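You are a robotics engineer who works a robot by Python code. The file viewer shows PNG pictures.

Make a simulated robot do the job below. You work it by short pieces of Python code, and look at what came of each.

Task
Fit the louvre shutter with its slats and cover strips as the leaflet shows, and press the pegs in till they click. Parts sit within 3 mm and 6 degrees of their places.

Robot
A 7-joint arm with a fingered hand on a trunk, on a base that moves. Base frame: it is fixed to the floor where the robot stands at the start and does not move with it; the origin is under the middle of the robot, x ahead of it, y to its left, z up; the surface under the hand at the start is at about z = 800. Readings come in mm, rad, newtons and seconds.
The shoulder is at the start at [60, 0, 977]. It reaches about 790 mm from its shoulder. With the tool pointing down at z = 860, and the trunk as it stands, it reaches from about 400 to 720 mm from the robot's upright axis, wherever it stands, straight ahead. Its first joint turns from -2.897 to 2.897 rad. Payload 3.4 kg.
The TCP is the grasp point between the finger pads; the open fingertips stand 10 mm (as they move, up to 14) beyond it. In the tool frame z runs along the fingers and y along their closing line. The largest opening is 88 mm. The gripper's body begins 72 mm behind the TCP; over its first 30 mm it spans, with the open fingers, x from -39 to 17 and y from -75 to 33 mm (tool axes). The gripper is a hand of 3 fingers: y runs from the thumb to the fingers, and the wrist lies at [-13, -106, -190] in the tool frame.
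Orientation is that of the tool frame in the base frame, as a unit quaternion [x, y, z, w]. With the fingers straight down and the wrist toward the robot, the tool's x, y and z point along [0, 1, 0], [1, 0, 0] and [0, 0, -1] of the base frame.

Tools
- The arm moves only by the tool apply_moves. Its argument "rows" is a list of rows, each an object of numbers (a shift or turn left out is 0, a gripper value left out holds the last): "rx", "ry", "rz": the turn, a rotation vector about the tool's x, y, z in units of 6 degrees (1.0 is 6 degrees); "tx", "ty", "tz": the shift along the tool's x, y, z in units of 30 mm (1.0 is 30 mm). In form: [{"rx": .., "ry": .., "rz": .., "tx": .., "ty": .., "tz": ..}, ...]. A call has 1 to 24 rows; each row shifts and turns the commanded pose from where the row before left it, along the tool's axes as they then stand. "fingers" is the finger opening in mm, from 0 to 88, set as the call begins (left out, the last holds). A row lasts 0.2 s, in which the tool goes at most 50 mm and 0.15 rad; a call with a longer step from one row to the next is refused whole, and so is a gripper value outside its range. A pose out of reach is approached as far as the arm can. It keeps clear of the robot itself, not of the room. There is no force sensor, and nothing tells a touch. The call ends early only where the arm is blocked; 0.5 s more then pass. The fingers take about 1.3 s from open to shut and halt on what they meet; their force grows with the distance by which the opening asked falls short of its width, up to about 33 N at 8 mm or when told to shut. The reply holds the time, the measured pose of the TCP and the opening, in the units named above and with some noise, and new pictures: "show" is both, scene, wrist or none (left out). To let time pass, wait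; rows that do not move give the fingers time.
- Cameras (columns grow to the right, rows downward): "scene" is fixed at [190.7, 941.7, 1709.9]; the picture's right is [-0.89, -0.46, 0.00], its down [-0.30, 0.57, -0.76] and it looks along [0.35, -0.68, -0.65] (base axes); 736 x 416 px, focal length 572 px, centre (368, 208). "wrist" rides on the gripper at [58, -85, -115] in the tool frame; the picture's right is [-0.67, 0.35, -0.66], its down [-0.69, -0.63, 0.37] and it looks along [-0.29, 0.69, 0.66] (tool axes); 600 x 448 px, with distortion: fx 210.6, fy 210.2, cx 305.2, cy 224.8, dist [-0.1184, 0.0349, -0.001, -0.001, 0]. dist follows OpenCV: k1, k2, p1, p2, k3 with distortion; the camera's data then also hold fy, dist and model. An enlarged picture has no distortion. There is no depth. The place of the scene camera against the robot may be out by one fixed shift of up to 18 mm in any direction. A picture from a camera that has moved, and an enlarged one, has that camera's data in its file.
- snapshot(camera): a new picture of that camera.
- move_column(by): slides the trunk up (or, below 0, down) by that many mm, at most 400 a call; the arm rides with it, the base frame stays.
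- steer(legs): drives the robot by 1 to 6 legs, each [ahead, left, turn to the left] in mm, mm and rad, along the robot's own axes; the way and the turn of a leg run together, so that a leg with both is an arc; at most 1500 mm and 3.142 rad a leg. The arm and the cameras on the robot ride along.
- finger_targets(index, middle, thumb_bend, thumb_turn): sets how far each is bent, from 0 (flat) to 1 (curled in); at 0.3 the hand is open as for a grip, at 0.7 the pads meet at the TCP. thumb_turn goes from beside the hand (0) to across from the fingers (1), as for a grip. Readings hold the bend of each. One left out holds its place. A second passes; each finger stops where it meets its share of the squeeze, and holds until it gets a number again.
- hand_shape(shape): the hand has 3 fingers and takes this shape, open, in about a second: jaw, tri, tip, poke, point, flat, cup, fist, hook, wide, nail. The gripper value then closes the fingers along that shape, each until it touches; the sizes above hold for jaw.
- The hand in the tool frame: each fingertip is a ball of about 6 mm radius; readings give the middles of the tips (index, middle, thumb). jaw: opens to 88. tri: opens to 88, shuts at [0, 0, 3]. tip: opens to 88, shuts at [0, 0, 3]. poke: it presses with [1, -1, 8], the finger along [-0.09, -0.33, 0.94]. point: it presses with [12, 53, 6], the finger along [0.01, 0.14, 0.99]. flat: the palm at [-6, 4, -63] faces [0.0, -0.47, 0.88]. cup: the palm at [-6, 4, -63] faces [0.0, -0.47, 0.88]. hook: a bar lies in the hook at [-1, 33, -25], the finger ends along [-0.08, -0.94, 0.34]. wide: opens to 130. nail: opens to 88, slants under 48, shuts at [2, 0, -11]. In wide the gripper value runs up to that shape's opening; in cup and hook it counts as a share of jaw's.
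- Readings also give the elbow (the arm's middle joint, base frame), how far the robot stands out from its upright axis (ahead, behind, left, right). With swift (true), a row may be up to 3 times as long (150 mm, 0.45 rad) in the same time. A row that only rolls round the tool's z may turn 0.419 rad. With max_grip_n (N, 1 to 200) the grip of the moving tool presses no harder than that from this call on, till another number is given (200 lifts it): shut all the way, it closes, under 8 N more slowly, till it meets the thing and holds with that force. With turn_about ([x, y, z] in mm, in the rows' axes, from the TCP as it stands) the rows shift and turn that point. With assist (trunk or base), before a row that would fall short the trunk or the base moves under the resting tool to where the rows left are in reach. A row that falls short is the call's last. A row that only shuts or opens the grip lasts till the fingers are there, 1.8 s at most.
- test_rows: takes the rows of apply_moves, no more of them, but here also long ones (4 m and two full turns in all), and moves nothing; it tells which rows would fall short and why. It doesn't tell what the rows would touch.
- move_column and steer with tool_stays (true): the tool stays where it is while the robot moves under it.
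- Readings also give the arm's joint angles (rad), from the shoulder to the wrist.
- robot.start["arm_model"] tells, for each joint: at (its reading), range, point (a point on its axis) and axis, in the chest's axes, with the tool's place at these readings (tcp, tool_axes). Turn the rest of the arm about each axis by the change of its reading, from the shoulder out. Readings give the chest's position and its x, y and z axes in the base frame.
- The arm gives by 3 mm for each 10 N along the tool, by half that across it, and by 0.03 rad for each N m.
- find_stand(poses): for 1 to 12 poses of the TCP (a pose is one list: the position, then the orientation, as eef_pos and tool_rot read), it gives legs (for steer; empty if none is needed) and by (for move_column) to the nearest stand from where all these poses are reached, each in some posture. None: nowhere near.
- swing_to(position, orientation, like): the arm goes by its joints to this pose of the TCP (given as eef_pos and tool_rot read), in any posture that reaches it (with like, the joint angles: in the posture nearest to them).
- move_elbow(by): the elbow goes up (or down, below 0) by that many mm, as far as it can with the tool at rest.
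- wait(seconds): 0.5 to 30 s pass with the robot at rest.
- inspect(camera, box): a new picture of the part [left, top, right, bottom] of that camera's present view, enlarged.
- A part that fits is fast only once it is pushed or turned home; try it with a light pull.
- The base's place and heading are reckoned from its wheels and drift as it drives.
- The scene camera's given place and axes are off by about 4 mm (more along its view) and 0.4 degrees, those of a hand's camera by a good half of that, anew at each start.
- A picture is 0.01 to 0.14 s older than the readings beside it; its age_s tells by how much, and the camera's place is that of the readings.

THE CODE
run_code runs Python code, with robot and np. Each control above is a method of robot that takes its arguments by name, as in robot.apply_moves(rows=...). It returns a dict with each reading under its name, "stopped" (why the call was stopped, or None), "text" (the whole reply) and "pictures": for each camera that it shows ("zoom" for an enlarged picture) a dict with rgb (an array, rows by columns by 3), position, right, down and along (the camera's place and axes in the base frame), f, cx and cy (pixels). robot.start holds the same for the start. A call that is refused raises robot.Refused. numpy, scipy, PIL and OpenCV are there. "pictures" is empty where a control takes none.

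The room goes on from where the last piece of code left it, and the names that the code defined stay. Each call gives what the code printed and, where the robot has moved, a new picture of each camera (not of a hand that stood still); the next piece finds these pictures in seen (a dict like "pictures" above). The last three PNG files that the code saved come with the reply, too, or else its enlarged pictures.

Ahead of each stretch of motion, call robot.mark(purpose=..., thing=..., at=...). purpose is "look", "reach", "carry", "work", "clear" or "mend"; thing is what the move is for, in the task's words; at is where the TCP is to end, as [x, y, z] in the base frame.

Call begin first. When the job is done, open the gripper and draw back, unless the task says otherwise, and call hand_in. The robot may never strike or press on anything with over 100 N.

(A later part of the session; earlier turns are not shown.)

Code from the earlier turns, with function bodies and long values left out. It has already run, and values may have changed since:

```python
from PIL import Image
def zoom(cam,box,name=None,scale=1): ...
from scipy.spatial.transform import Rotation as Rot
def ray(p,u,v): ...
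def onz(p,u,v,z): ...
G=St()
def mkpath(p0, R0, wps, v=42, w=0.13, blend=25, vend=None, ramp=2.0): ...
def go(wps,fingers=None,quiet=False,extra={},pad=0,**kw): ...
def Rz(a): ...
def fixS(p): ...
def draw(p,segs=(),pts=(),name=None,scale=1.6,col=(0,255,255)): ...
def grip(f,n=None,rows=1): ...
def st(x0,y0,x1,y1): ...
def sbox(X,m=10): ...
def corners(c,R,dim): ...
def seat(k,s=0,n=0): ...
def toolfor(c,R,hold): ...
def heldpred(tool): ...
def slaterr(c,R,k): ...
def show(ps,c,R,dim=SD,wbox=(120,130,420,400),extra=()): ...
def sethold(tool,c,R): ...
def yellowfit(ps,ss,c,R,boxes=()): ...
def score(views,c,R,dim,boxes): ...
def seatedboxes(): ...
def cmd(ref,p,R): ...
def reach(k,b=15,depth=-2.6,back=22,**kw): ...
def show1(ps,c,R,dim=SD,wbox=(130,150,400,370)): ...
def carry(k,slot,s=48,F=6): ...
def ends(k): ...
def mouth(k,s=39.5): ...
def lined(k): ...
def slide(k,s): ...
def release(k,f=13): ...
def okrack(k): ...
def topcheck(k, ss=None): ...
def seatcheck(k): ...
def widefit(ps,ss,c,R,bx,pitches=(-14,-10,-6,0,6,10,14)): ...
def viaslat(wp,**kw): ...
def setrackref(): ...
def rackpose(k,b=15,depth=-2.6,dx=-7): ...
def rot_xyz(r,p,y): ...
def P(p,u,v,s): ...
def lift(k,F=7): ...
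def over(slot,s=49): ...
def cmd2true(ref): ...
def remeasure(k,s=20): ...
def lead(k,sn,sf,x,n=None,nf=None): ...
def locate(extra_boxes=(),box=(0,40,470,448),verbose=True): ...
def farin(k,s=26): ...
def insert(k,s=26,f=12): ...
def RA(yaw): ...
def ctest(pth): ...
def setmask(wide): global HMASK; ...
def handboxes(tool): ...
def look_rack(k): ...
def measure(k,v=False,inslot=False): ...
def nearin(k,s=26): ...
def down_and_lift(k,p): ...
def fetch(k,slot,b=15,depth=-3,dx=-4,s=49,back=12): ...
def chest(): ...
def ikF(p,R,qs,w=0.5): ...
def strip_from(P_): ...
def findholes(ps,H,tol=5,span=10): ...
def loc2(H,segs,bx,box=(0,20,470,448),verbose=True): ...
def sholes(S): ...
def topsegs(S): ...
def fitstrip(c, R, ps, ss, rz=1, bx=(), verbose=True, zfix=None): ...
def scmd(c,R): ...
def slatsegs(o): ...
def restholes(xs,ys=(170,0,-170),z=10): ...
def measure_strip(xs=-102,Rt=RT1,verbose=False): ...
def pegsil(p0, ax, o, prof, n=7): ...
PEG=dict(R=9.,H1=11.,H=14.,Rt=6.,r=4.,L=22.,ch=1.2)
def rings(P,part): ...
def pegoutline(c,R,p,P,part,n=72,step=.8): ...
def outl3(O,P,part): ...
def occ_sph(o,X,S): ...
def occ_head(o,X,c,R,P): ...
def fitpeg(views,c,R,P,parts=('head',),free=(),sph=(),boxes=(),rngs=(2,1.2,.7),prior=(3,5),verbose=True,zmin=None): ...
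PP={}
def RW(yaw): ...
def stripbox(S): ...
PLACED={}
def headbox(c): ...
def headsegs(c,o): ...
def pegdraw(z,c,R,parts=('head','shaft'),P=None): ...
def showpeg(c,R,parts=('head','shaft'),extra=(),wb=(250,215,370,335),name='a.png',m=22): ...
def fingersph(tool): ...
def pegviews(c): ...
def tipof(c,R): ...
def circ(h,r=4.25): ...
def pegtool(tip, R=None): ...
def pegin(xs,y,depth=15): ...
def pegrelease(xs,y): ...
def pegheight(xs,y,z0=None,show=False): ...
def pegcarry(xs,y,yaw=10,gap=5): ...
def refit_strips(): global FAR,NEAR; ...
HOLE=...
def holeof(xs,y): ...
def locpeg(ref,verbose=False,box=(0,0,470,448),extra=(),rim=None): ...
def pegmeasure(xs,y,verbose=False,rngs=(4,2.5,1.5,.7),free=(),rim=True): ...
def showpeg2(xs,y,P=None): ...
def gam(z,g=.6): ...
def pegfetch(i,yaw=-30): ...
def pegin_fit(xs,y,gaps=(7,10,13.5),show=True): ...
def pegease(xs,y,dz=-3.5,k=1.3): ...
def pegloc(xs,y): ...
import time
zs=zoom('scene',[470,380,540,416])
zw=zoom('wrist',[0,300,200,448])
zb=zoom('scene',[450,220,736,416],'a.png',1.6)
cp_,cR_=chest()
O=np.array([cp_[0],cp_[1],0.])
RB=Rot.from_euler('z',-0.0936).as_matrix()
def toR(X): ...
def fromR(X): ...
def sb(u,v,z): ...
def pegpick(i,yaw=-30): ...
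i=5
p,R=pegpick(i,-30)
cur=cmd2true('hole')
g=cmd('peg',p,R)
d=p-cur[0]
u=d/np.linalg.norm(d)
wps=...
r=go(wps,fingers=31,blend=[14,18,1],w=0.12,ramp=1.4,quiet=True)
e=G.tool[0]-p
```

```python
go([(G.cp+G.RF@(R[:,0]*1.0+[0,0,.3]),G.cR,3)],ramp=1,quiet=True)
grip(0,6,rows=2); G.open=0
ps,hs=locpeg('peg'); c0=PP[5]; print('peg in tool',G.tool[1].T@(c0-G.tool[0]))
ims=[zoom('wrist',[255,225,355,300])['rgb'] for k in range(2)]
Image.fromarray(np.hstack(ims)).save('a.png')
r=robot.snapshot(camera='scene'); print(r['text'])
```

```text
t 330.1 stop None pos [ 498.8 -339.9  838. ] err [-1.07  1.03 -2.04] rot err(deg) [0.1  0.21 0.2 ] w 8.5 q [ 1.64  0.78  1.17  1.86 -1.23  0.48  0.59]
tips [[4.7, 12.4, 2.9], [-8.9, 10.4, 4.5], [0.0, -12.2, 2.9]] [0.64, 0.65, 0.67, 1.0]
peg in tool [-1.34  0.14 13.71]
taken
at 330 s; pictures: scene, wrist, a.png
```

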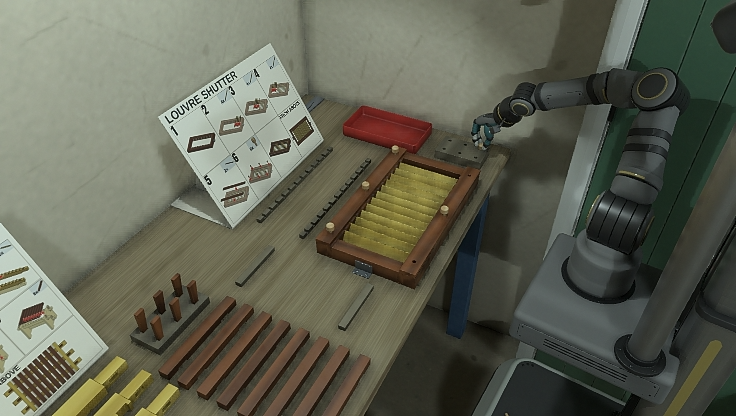

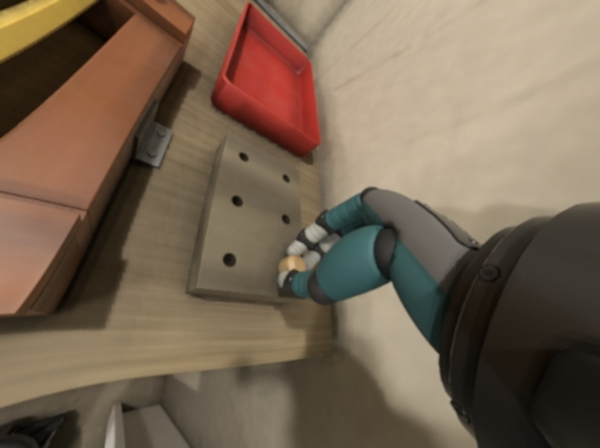

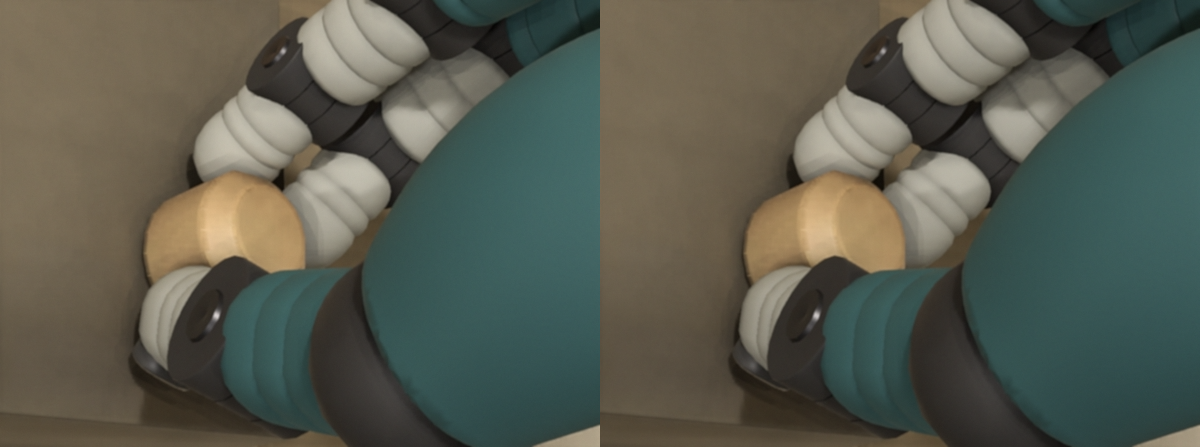

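```python
c0=PP.pop(5); G.hold=(G.tool[1].T@(c0-G.tool[0]),G.tool[1].T@np.eye(3))
robot.mark(purpose='carry',thing='peg',at=(G.cp+[0,0,14]).tolist())
r=go([(G.cp+[0,0,14],G.cR,6)],ramp=1); print(r['fingertips'],r['bend'])
ims=[]
for k in range(2):
    ims.append(zoom('wrist',[255,225,355,300])['rgb']); time.sleep(.5)
Image.fromarray(np.hstack(ims)).save('a.png')
s=zoom('scene',sbox(c0+np.array([[0,0,45],[0,0,-10],[30,0,0],[-30,0,0]]),2),'b.png')
```

```text
4 rows t 331.3 stop None pos [ 500.  -339.4  852.3] err [ 0.13  1.53 -1.74] rot err(deg) [0.1  0.21 0.1 ] w 8.5 q [ 1.66  0.77  1.21  1.85 -1.18  0.51  0.55]
[[4.7, 12.4, 2.9], [-10.1, 10.6, 3.4], [0.0, -12.2, 2.9]] [0.64, 0.65, 0.67, 1.0]
at 332 s; pictures: scene, wrist, a.png, b.png
```

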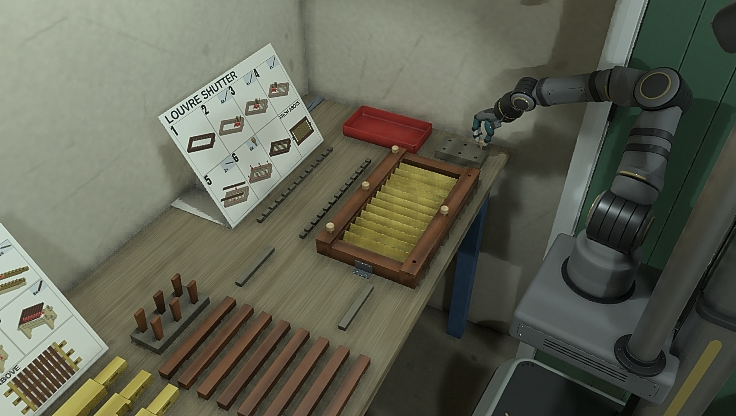

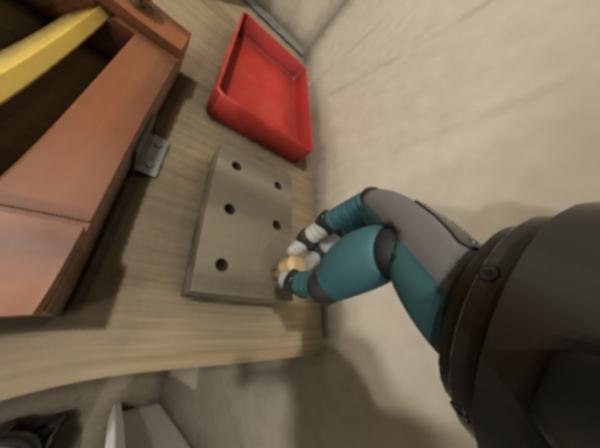

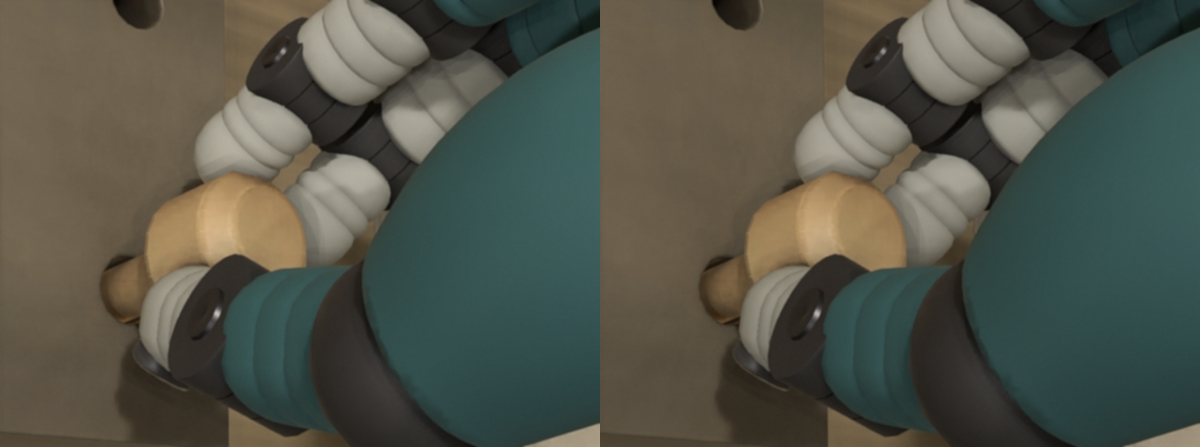

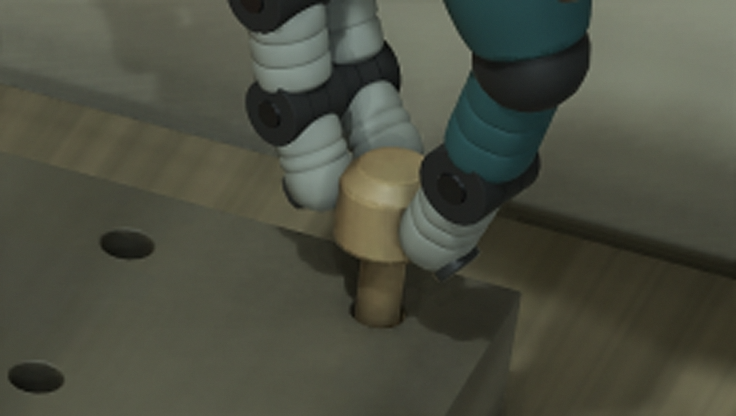

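```python
r=robot.finger_targets(thumb_bend=0.65); G.r=r; print(r['text'])
ims=[]
for k in range(2):
    ims.append(zoom('wrist',[255,225,355,300])['rgb']); time.sleep(.5)
Image.fromarray(np.hstack(ims)).save('a.png')
s=zoom('scene',sbox(c0+np.array([[0,0,45],[0,0,-10],[30,0,0],[-30,0,0]]),2),'b.png')
```

```text
t: 332.9
eef_pos: [500.1, -339.3, 852.2]
tool_rot: [0.867, 0.499, 0.0, 0.007]
width: 12.4
shape: fingers
bend: [0.63, 0.64, 0.66, 1.0]
fingertips: [[4.4, 12.9, 3.9], [-10.0, 12.5, 3.9], [0.1, -14.3, 3.4]]
joint angles: [1.663, 0.77, 1.21, 1.854, -1.182, 0.511, 0.553]
elbow: [124.2, -200.6, 1159.2]
trunk travel left (down, up): [-450.0, 140.0]
robot x, y, heading: [69.6, -4.2, -0.094]
stands out: [498.0, 271.0, 251.0, 329.0]
chest position: [69.0, -4.4, 977.2]
chest axes: [[0.9956, -0.0934, 0.0005], [0.0934, 0.9956, 0.0001], [-0.0005, -0.0001, 1.0]]
at 333 s; pictures: scene, wrist, a.png, b.png
```

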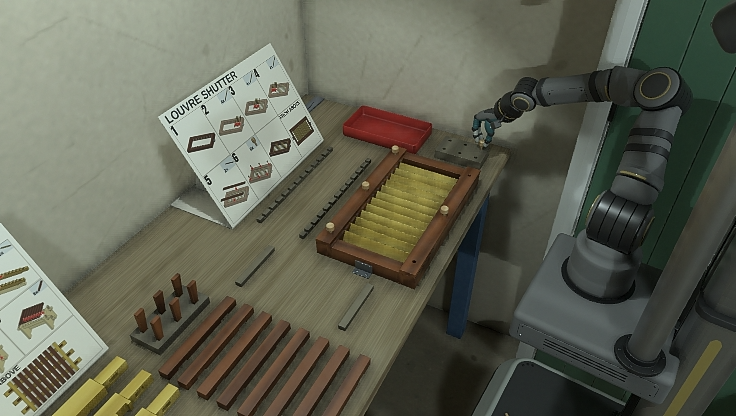

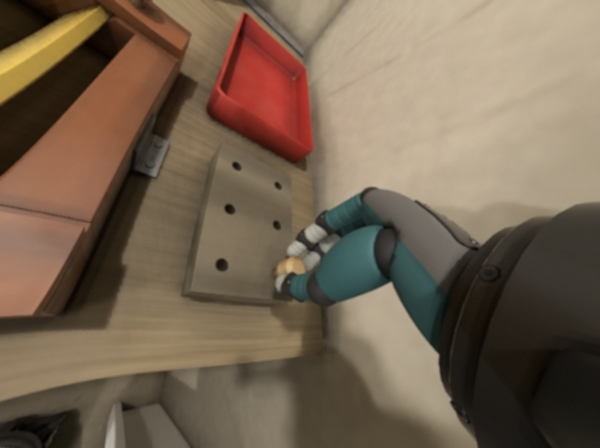

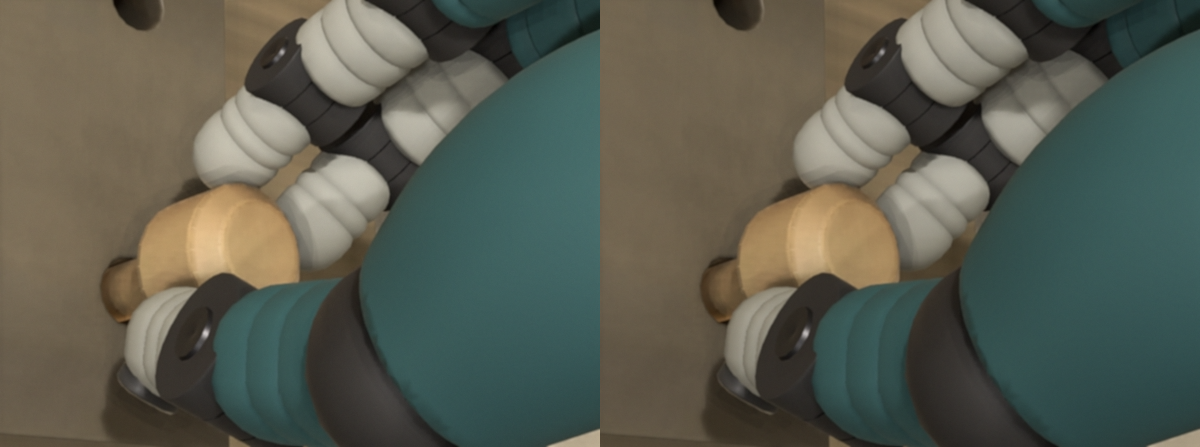

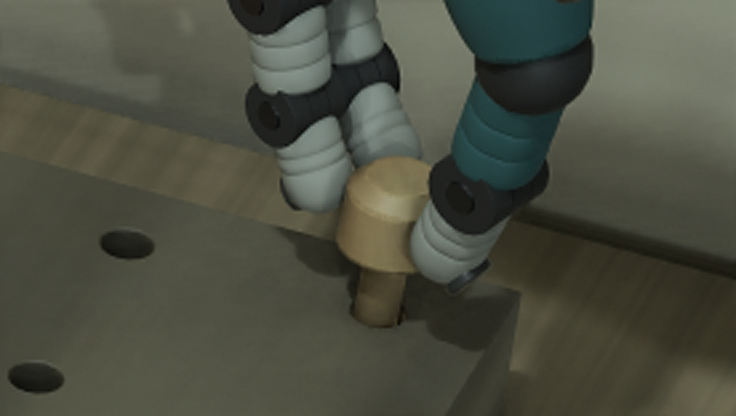

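```python
robot.mark(purpose='mend',thing='peg',at=(G.cp+[0,0,-15]).tolist())
r=go([(G.cp+[0,0,-15.0],G.cR,6)],ramp=1); print(r['fingertips'],r['bend'])
r=robot.finger_targets(thumb_bend=0.665); G.r=r; print(r['width'],r['fingertips'],r['bend'])
def circR(t):
    t=np.array(t)[:,:2]; A=2*(t[1:]-t[0]); b=(t[1:]**2).sum(1)-(t[0]**2).sum(); c=np.linalg.solve(A,b); return c.round(2),round(np.linalg.norm(t[0]-c),2)
print(circR(r['fingertips']))
PP[5]=c0; ps,hs=locpeg('peg'); print('peg in tool',G.tool[1].T@(c0-G.tool[0])); PP.pop(5)
A=zoom('wrist',[255,225,355,300])['rgb'][:416]; B=zoom('scene',sbox(c0+np.array([[0,0,45],[0,0,-10],[30,0,0],[-30,0,0]]),2))['rgb'][:,120:620]
Image.fromarray(np.hstack([A,B])).save('a.png')
```

```text
4 rows t 334.3 stop None pos [ 499.  -339.7  836.2] err [-0.87  1.23 -2.84] rot err(deg) [0.1  0.21 0.1 ] w 12.3 q [ 1.64  0.79  1.17  1.86 -1.24  0.49  0.6 ]
[[4.4, 12.9, 3.9], [-10.0, 12.5, 3.9], [-0.1, -13.2, 4.9]] [0.63, 0.64, 0.67, 1.0]
10.6 [[4.4, 12.9, 3.9], [-10.0, 12.5, 3.9], [0.3, -13.1, 2.8]] [0.62, 0.63, 0.67, 1.0]
(array([-2.47,  0.66]), np.float64(14.03))
peg in tool [-1.96  0.72 12.78]
at 335 s; pictures: scene, wrist, a.png
```

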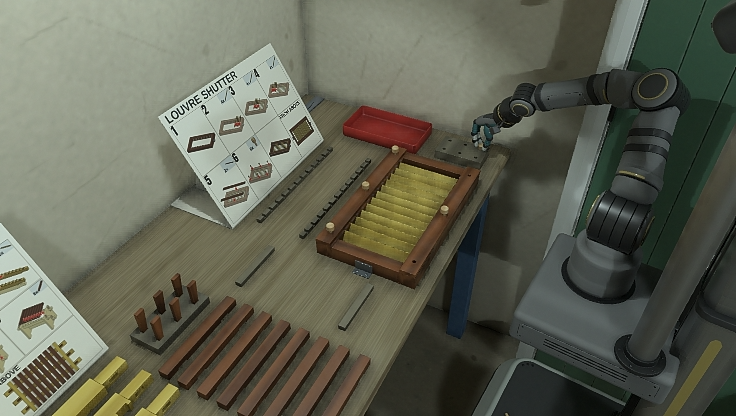

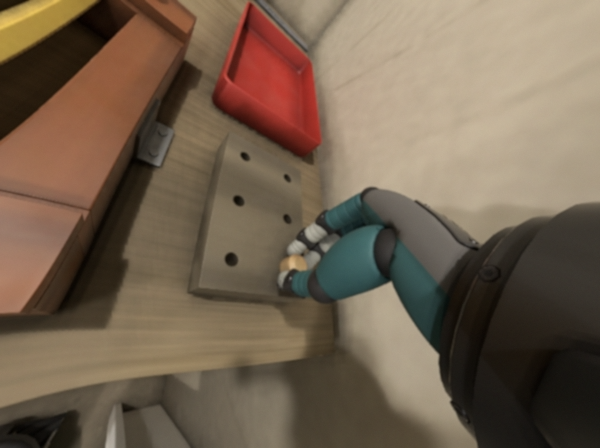

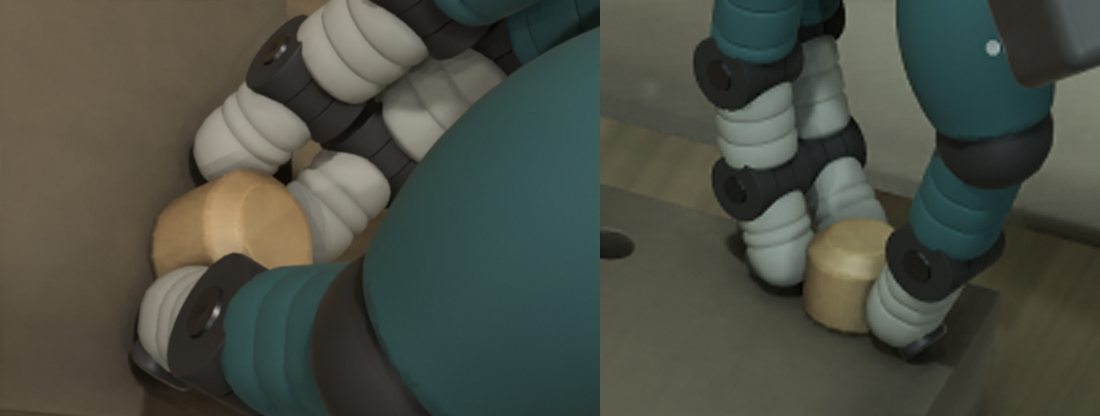

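```python
G.hold=(G.tool[1].T@(c0-G.tool[0]),G.tool[1].T@np.eye(3))
xs,y=-102,-170; Rt=RW(10); h=holeof(xs,y); tip_h=G.hold[0]-G.hold[1][:,2]*PEG['L']
p=h+[0,0,4]-Rt@tip_h; cur=cmd2true('peg')
a=cmd('hole',p,Rt); hi=cmd('hole',p+[3,-4,18],Rt)
wps=[(G.cp+[0,0,24],G.cR,9),(G.cp+[0,0,50],G.cR,18),(*cmd('peg',np.r_[cur[0][:2]+[0,35],66],cur[1]),24),(*hi,28),(*a,8)]
robot.mark(purpose='carry',thing='peg',at=a[0].tolist())
r=go(wps,blend=[1,12,14,10],w=0.11,ramp=1.5,pad=1,quiet=True); print(r['stopped'],'elbow',r['elbow'],np.array(r['joint angles']),r['width'],r['fingertips'])
pegmeasure(xs,y,verbose=True); showpeg2(xs,y)
```

```text
None elbow [66.8, -221.0, 1118.7] [ 1.91  1.02  1.68  2.14 -0.99  0.72 -0.09] 10.1 [[4.6, 14.6, 4.3], [-9.8, 12.8, 3.4], [0.0, -10.4, 3.1]]
cam [ 0.66 -1.32  0.04] [ 0.12 -0.04  0.  ] n 770 inl 700 med 0.08 holes []
cam [-0.08  0.06 -0.18] [ 0.01 -0.02 -0.02] n 838 inl 807 med 0.06 holes []
peg [-102.8  -169.89   34.86] axis [0.07 0.03 1.  ] {} [('head', 51, 49), ('shaft', 50, 50), ('head', 57, 29), ('shaft', 76, 65)]
holes 0 tip-hole [-0.99 -0.78  3.43] head [-0.8   0.11 25.86] tilt [3.91 1.76] hold [-2.08  2.3  11.74] [('head', 51, 49), ('shaft', 50, 50), ('head', 57, 29), ('shaft', 76, 65)]
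at 339 s; pictures: scene, wrist, a.png
```

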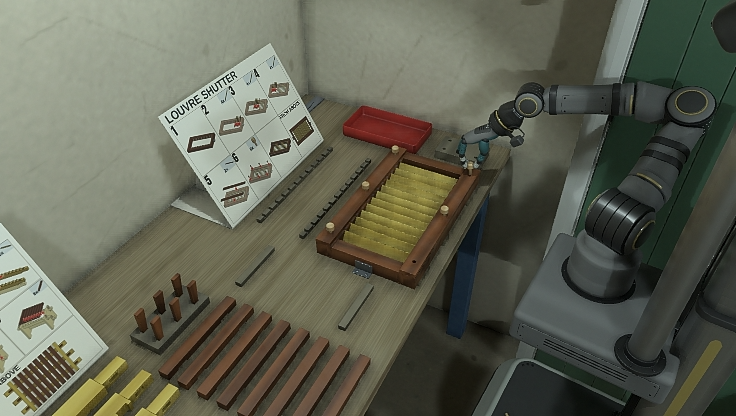

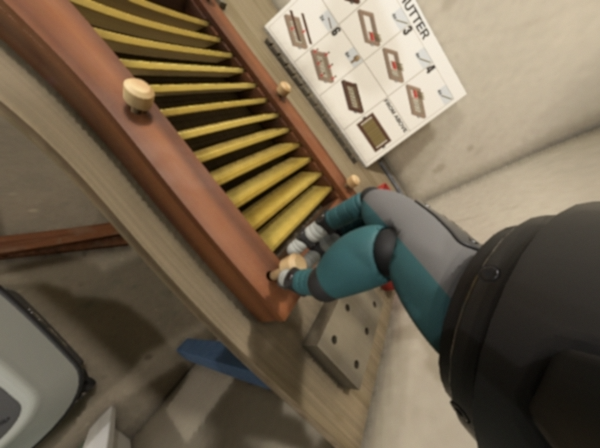

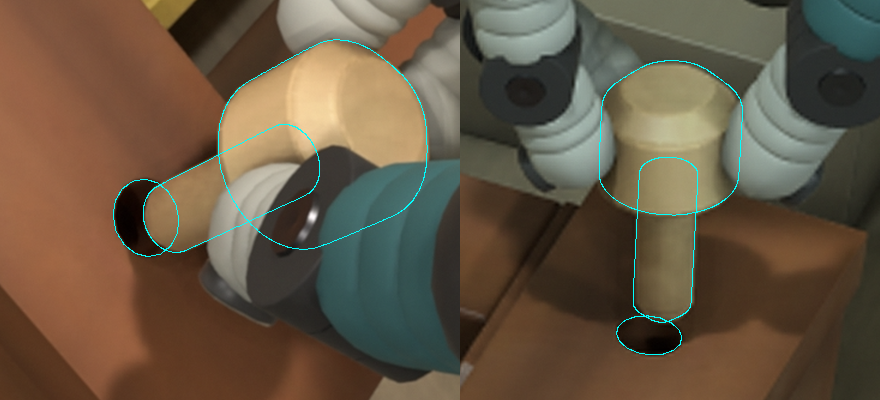

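```python
pegin(xs,y,depth=13.5); NEAR=(np.array([-102.2,0.1,4.]),Rz(-90)); HOLE[(xs,y)]=np.array([-102.3,-169.9,9]); pegloc(xs,y); print(G.r['elbow'])
```

```text
None [[4.6, 14.6, 4.3], [-10.1, 12.3, 4.9], [0.0, -10.4, 3.1]]
8 head [-0.7  -1.89  7.53] tilt [-0.16 10.54] tip [ -0.64  -6.03 -14.59] [('head', 37, 19), ('head', 50, 36)]
10.5 head [-0.18 -0.43 12.93] tilt [-8.54  4.05] tip [ 3.17 -2.02 -9.26] [('head', 44, 24), ('head', 47, 23), ('shaft', 9, 6)]
13 head [ 2.08 -0.94 13.28] tilt [ 5.56 -2.25] tip [-0.1  -0.06 -9.1 ] [('head', 42, 36), ('shaft', 5, 5), ('head', 59, 53), ('shaft', 17, 17)]
hold [-2.34  3.38  9.4 ] tool [-2.17  0.58 22.49]
[60.8, -224.0, 1108.1]
at 341 s; pictures: scene, wrist, a.png
```

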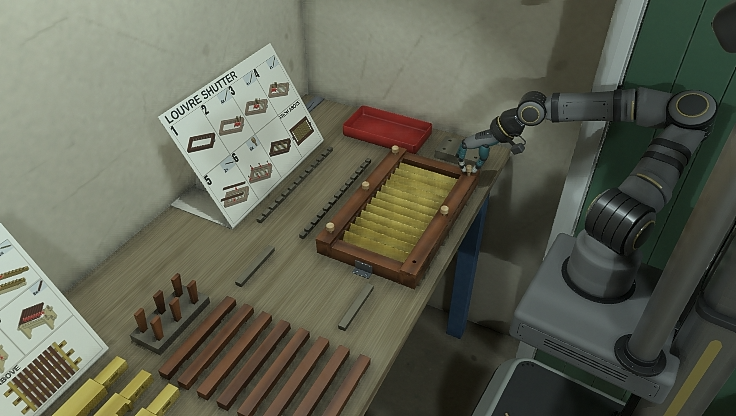

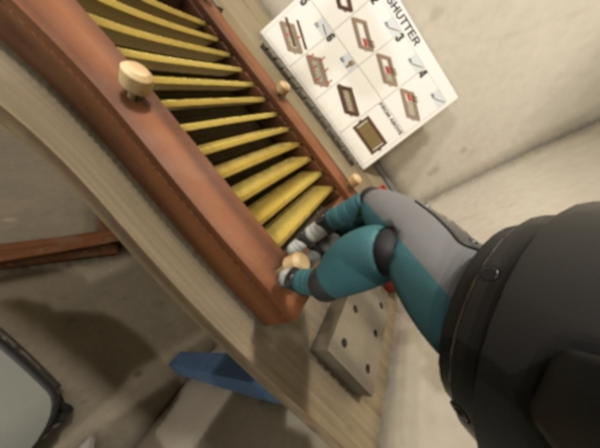

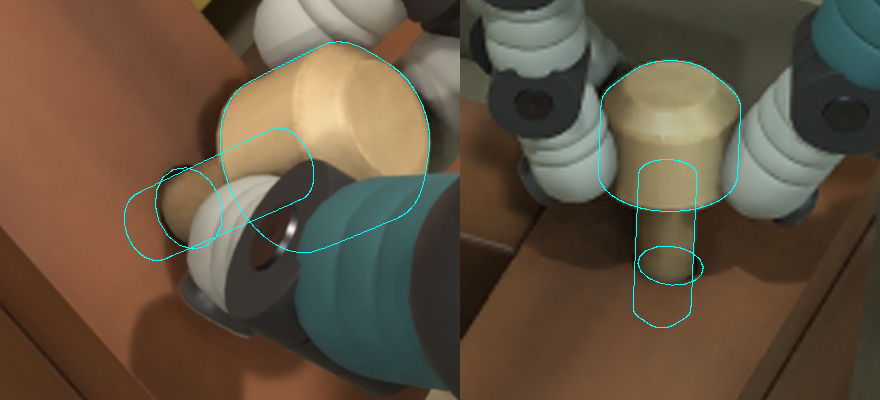

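```python
pegease(xs,y,dz=-3.8,k=1.1); print(G.r['elbow'])
```

```text
None [[4.6, 14.6, 4.3], [-9.6, 13.1, 4.0], [0.0, -10.4, 3.1]]
8 head [-0.83  1.23 12.23] tilt [-2.47  3.93] tip [  0.14  -0.32 -10.19] [('head', 59, 58), ('head', 57, 54), ('shaft', 9, 9)]
10.5 head [-0.84  1.24 12.23] tilt [-2.5   3.89] tip [  0.14  -0.29 -10.19] [('head', 59, 58), ('head', 57, 54), ('shaft', 9, 9)]
13 head [-0.84  1.23 12.24] tilt [-2.54  3.9 ] tip [  0.16  -0.3  -10.19] [('head', 59, 58), ('head', 57, 55), ('shaft', 9, 9)]
hold [-2.45  3.78  6.1 ] tool [-5.31  2.87 18.14]
[59.4, -226.0, 1110.6]
at 343 s; pictures: scene, wrist, a.png
```

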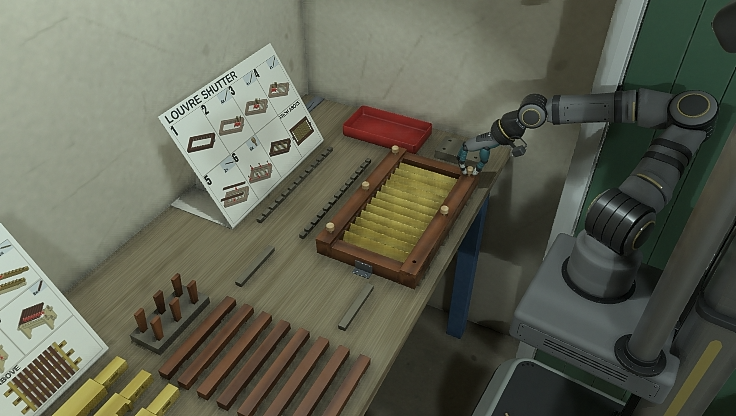

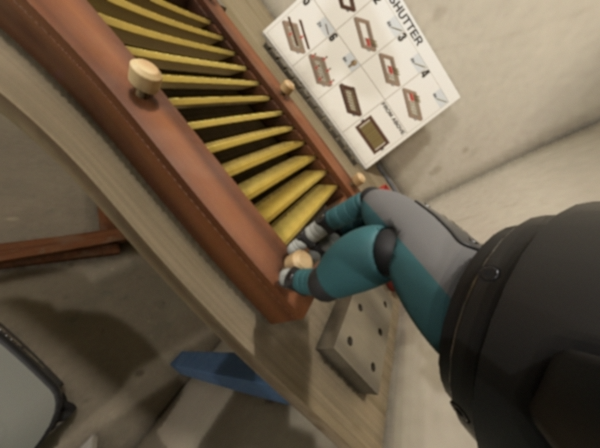

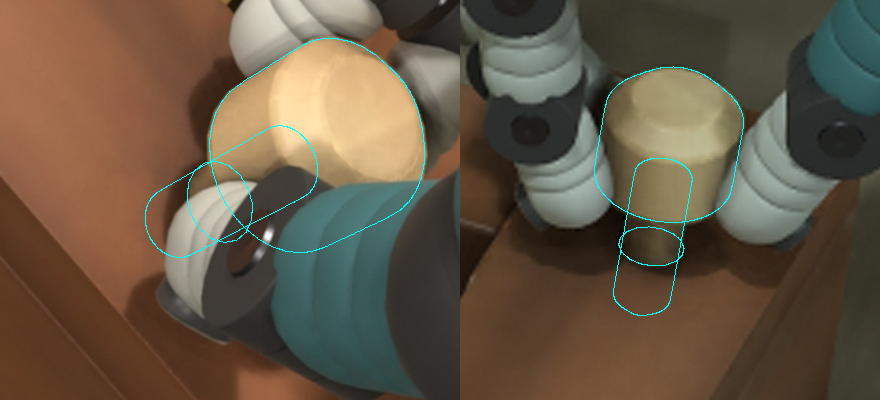

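```python
robot.mark(purpose='clear',thing='peg',at=G.cp.tolist()); grip(34); G.open=34
pegloc(xs,y); PLACED[(xs,y)]=np.array([xs,y,G.c[2]]); refit_strips()
```

```text
t 344.5 stop None pos [ 478.1 -186.6  859.4] err [ 0.68  1.08 -1.42] rot err(deg) [ 0.1   0.16 -0.11] w 32.2 q [ 1.93  1.05  1.62  2.19 -1.03  0.61 -0.09]
tips [[4.7, 23.4, 4.0], [-9.2, 24.1, 3.9], [0.2, -23.3, 3.2]] [0.54, 0.54, 0.56, 1.0]
8 head [-1.22  0.89 11.85] tilt [-3.68  3.63] tip [  0.22  -0.53 -10.56] [('head', 108, 108), ('head', 108, 108), ('shaft', 9, 9)]
10.5 head [-1.22  0.88 11.85] tilt [-3.65  3.64] tip [  0.22  -0.54 -10.56] [('head', 108, 108), ('head', 108, 107), ('shaft', 9, 9)]
13 head [-1.22  0.88 11.85] tilt [-3.72  3.66] tip [  0.25  -0.55 -10.56] [('head', 108, 108), ('head', 108, 108), ('shaft', 9, 9)]
hold [-2.14  3.11  5.23] tool [-4.93  2.35 16.92]
102 {} -102 {170: array([0.29, 0.1 ])}
at 344 s; pictures: scene, wrist, a.png
```

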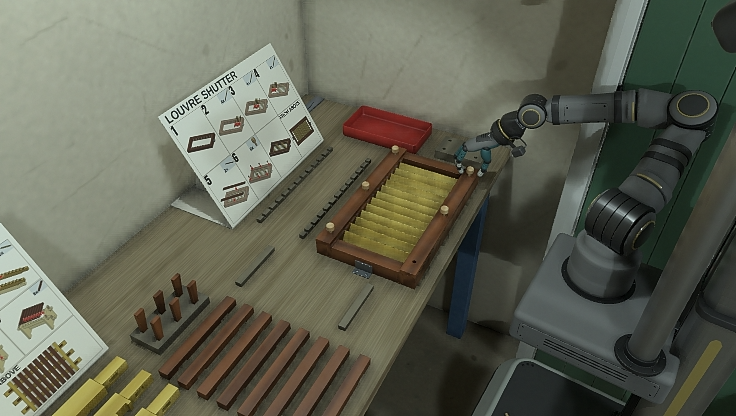

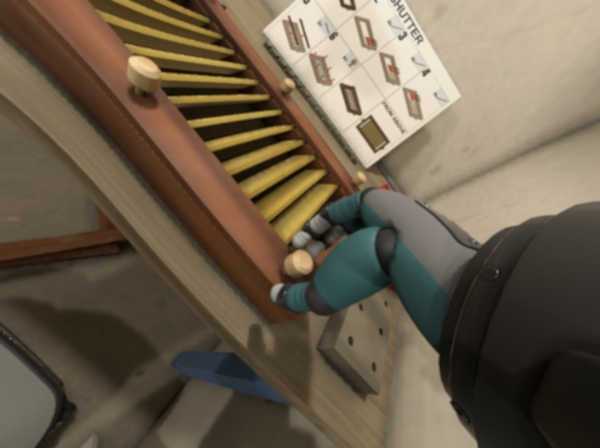

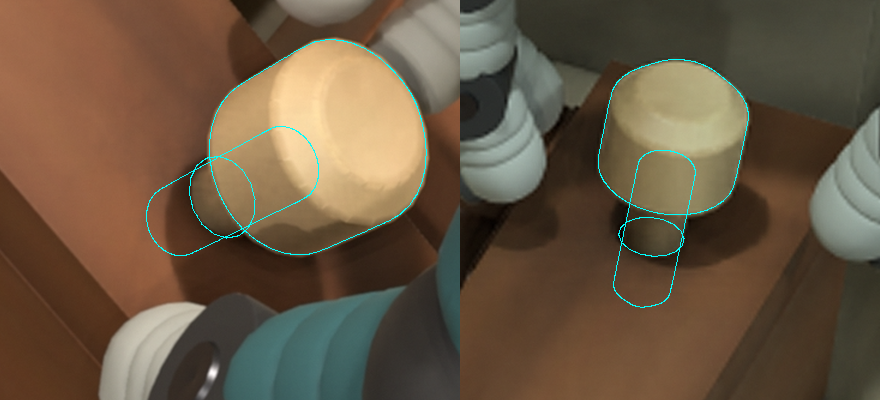

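```python
PK=np.array([1,-1,4.5])   # centre of the poking finger's ball in my camera-calibrated tool frame
def RP(yaw,tilt): return RW(yaw)@Rot.from_euler('x',-tilt,degrees=True).as_matrix()
def pokepose(contact,R): return np.array(contact,float)+[0,0,6]-R@PK,R
G.top=G.c+G.R[:,2]*PEG['H']; print('top',G.top)
Rp=RP(-15,10); hv=cmd('hole',*pokepose(G.top+[0,0,10],Rp))
wps=[(G.cp+[0,0,20],G.cR,12),(*hv,12)]
pth=mkpath(G.cp,G.cR,wps,blend=6,w=.11,ramp=1.3); ctest(pth)
print(ikF(*pokepose(G.top+[0,0,10],Rp),G.r['joint angles']))
for k,yaw,t in (((-102,0),-15,10),((102,-170),0,10),((102,0),0,10),((102,170),0,10)):
    print(k,ikF(*pokepose([*k,30],RP(yaw,t)),[1.3,.5,1.2,2,-.7,.4,.3]))
```

```text
top [-104.11 -168.24   34.59]
every row is in reach
fingertips at the last pose, as now bent (base frame): [[504.0, -189.0, 890.0], [501.0, -203.0, 889.0], [459.0, -182.0, 882.0]]
(array([ 2.28,  0.37,  1.84,  2.39, -0.8 ,  0.1 ,  0.37]), np.float64(0.0), array([  89.4 ,  -93.18, 1223.67]))
(-102, 0) (array([ 0.75, -0.31,  0.85,  2.55, -0.33,  0.05,  0.67]), np.float64(6.6), array([ 107.78,   51.65, 1232.34]))
(102, -170) (array([ 1.02,  0.89,  1.03,  1.49, -0.86,  0.4 ,  0.08]), np.float64(0.0), array([ 248.26, -188.91, 1127.15]))
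(102, 0) (array([ 0.6 ,  0.62,  0.81,  1.72, -1.26,  0.32,  0.93]), np.float64(0.0), array([ 274.39,  -99.5 , 1176.33]))
(102, 170) (array([ 0.24,  0.77,  0.93,  1.59, -1.57,  0.69,  1.35]), np.float64(0.0), array([ 321.42,  -47.88, 1151.19]))
at 344 s; pictures: scene, wrist
```

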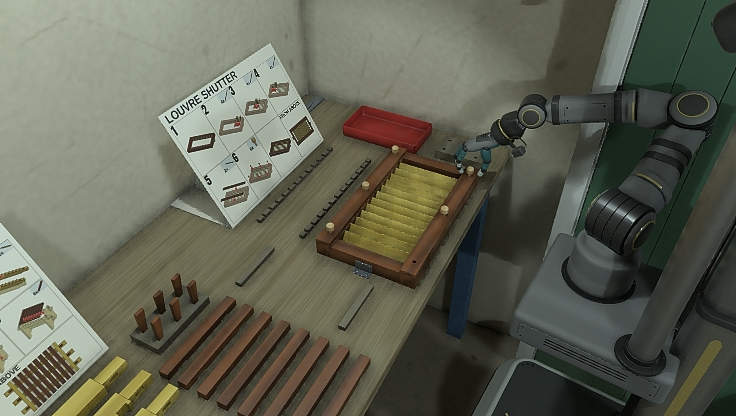

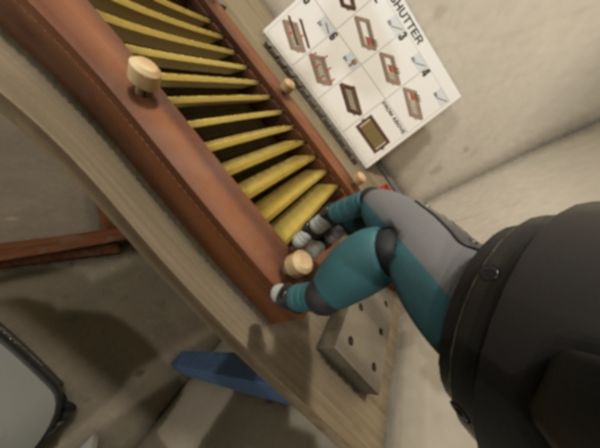

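```python
Rp=RP(8,4); hv=cmd('hole',*pokepose(G.top+[0,0,10],Rp))
wps=[(G.cp+[0,0,18],G.cR,12),(*hv,10)]
robot.mark(purpose='reach',thing='peg',at=hv[0].tolist())
r=go(wps,blend=6,w=.08,ramp=1.3); print(r['elbow'],r['stands out'])
r=robot.hand_shape(shape='poke'); G.r=r; print(r['text'])
ps,hs=locpeg('hole',verbose=True); print(G.tool[0])
def showpoke(xs,y,zc=25):
    c=np.array([xs,y,zc]); V=pegviews(c+[0,0,12]); tip=G.tool[0]+G.tool[1]@PK; cc=PLACED[(xs,y)]
    z=V[0][0]; A=draw(z,pegdraw(z,cc,np.eye(3))[:len(pegdraw(z,cc,np.eye(3)))],pts=[(tip,6)],scale=1.0)
    z=V[1][0]; B=draw(z,pegdraw(z,cc,np.eye(3)),pts=[(tip,6)],scale=1.0).crop((130,0,600,416))
    I=Image.new('RGB',(1070,448)); I.paste(A,(0,0)); I.paste(B,(600,0)); I.save('a.png')
showpoke(-102,-170)
```

```text
4 rows t 345.6 stop None pos [ 481.  -187.7  887.6] err [-0.06  1.49 -2.45] rot err(deg) [ 0.54 -0.    0.01] w 32.4 q [ 1.96  1.02  1.7   2.17 -0.99  0.65 -0.07]
[57.4, -218.8, 1118.1] [481.0, 271.0, 251.0, 285.0]
t: 347.2
eef_pos: [481.0, -187.6, 887.5]
tool_rot: [0.656, 0.754, 0.03, 0.021]
width: 0.0
shape: poke
bend: [0.69, 0.89, 1.0, 0.94]
fingertips: [[2.0, 4.9, 3.0], [-8.1, -3.6, -34.5], [9.2, 0.5, -32.0]]
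joint angles: [1.96, 1.019, 1.698, 2.175, -0.988, 0.644, -0.07]
elbow: [57.4, -218.8, 1118.1]
trunk travel left (down, up): [-450.0, 140.0]
robot x, y, heading: [69.6, -4.2, -0.094]
stands out: [467.0, 271.0, 251.0, 285.0]
chest position: [67.8, -3.5, 977.4]
chest axes: [[0.9956, -0.0934, 0.0006], [0.0934, 0.9956, 0.0], [-0.0007, 0.0, 1.0]]
cam [-0.1  -1.64 -0.81] [ 0.06  0.08 -0.02] n 832 inl 740 med 0.08 holes []
[-103.38 -168.36   54.1 ]
at 347 s; pictures: scene, wrist, a.png
```

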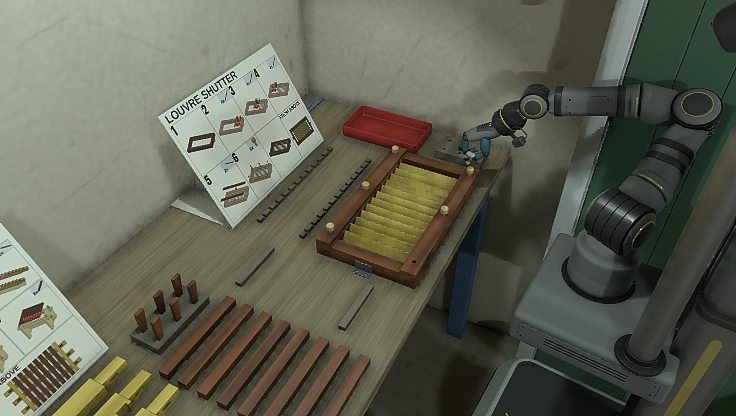

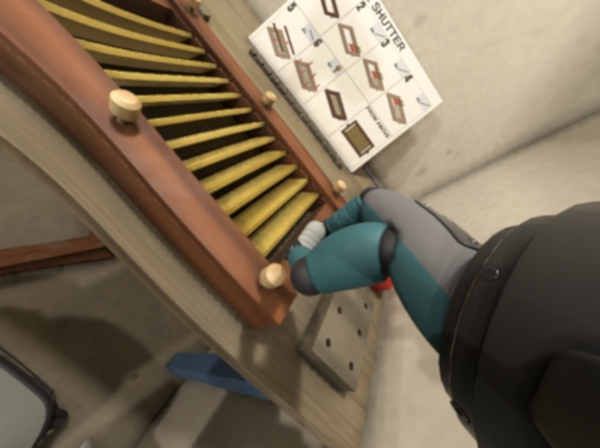

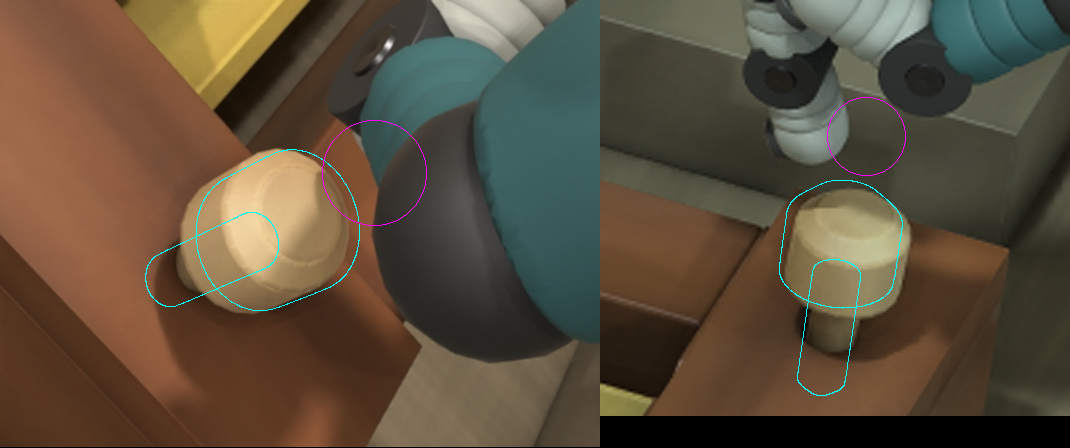

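```python
c=np.array([-102,-170,37.]); V=pegviews(c); z=V[1][0]
o,d=ray(z,342,127); oo=G.tool[1].T@(o-G.tool[0]); dd=G.tool[1].T@d
for xx in (1,2,3): print(oo+dd*(xx-oo[0])/dd[0])
PK=oo+dd*(2-oo[0])/dd[0]
s=fixS(zoom('scene',sbox(c+np.array([[0,0,75],[0,0,-30],[30,0,0],[-30,0,0]]),2)))
draw(s,pts=[(G.tool[0]+G.tool[1]@PK,6)],name='a.png',scale=1.5)
```

```text
[1.   7.41 5.26]
[2.   7.34 4.55]
[3.   7.27 3.85]
at 347 s; pictures: a.png
```

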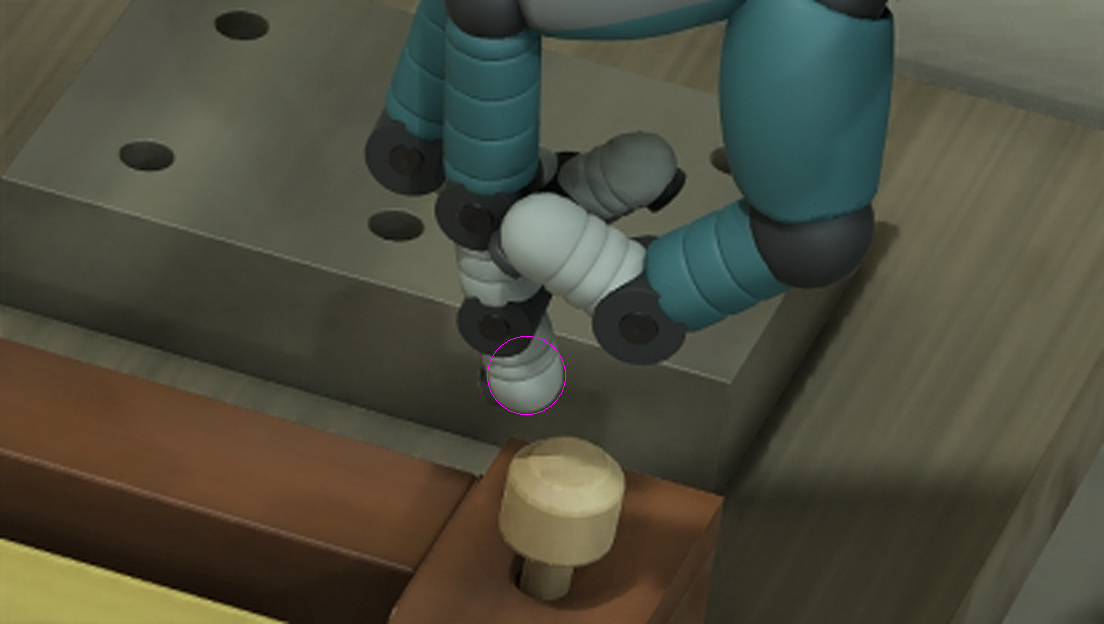

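```python
PK=np.array([1.3,7.4,5.0])
def pressmove(pts,R,purpose='work',**kw):
    wps=[(*cmd('hole',*pokepose(p,R)),v) for p,v in pts]
    robot.mark(purpose=purpose,thing='peg',at=wps[-1][0].tolist())
    return go(wps,quiet=True,**{**dict(blend=1.5,ramp=1,w=.08),**kw})
def pressstate(xs,y,name='a.png'):
    r=G.r; e=np.array(r['eef_pos'])-G.cp; print('stop',r['stopped'],'give',e.round(1),'tip',r['fingertips'][0],r['bend'])
    c=np.array([xs,y,20.]); s=fixS(zoom('scene',sbox(c+np.array([[0,0,55],[0,0,-20],[25,0,0],[-25,0,0]]),2)))
    draw(s,pegdraw(s,np.array([xs,y,9.]),np.eye(3))[:0]+circ(np.array([xs,y,22.8]),5.9),name=name,scale=1.2)
t=G.top
r=pressmove([(t+[0,0,4],7),(t+[.3,-.3,-1],3),([-102,-170,29],2.5),([-102,-170,20],3)],Rp)
pressstate(-102,-170)
```

```text
stop None give [0.6 2.2 5.9] tip [2.1, -2.5, 1.6] [0.72, 0.93, 1.0, 1.0]
at 350 s; pictures: scene, wrist, a.png
```

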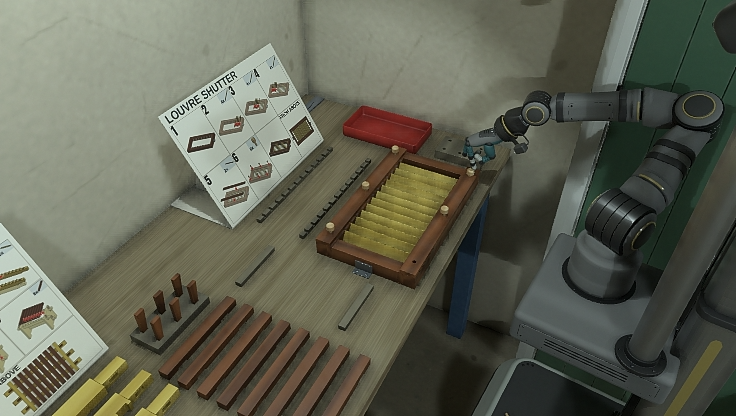

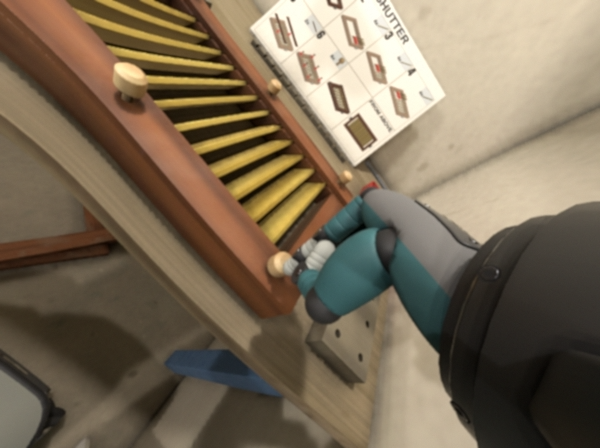

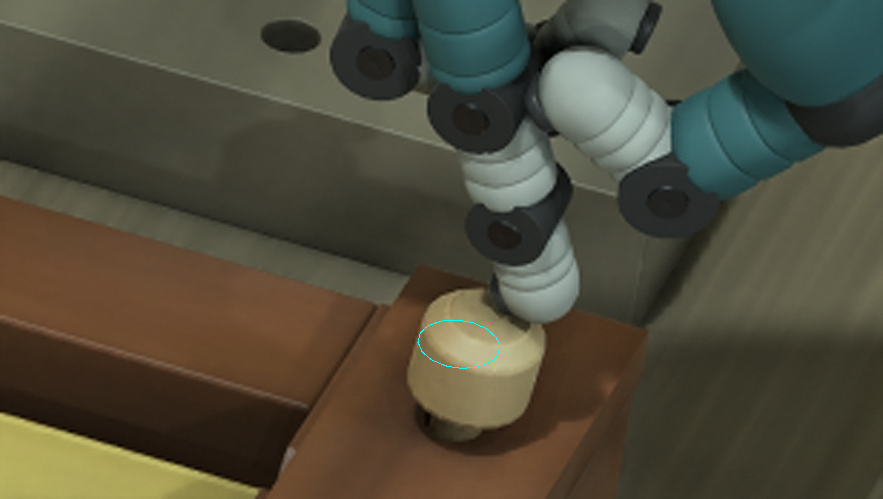

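```python
robot.mark(purpose='mend',thing='peg',at=(G.cp+[0,0,20]).tolist())
r=go([(G.cp+[0,0,20],G.cR,7)],ramp=1); print(r['fingertips'],r['bend'])
pegloc(-102,-170); refit_strips()
c=np.array([-102,-170,30.]); s=fixS(zoom('scene',sbox(c+np.array([[0,0,55],[0,0,-30],[25,0,0],[-25,0,0]]),2)))
draw(s,pts=[(G.tool[0]+G.tool[1]@PK,6),(G.tool[0]+G.tool[1]@(np.array(r['fingertips'][0])+[-.7,2.4,2]),6)],name='b.png',scale=1.3)
```

```text
4 rows t 350.8 stop None pos [ 474.5 -191.5  884.4] err [-0.45  1.65 -2.03] rot err(deg) [ 0.33  0.04 -0.08] w 0.0 q [ 1.99  1.03  1.7   2.19 -1.01  0.65 -0.07]
[[2.3, 1.1, 3.2], [-8.5, -2.7, -39.2], [4.6, -2.9, -34.9]] [0.71, 0.93, 1.0, 1.0]
8 head [ 0.67 -1.76  5.5 ] tilt [ 0.72 -0.34] tip [  0.39  -1.63 -16.99] [('head', 68, 40), ('head', 75, 41)]
10.5 head [ 0.69 -1.75  5.56] tilt [ 0.35 -0.59] tip [  0.55  -1.51 -16.94] [('head', 67, 41), ('head', 73, 43)]
13 head [ 0.47 -1.64 12.58] tilt [ 2.9  -0.49] tip [-0.67 -1.45 -9.89] [('head', 38, 17), ('shaft', 2, 2), ('head', 66, 42), ('shaft', 8, 3)]
hold [ 0.4   9.57 44.51] tool [-10.69  -4.05  49.58]
102 {} -102 {170: array([0.19, 0.13])}
at 351 s; pictures: scene, wrist, a.png, b.png
```

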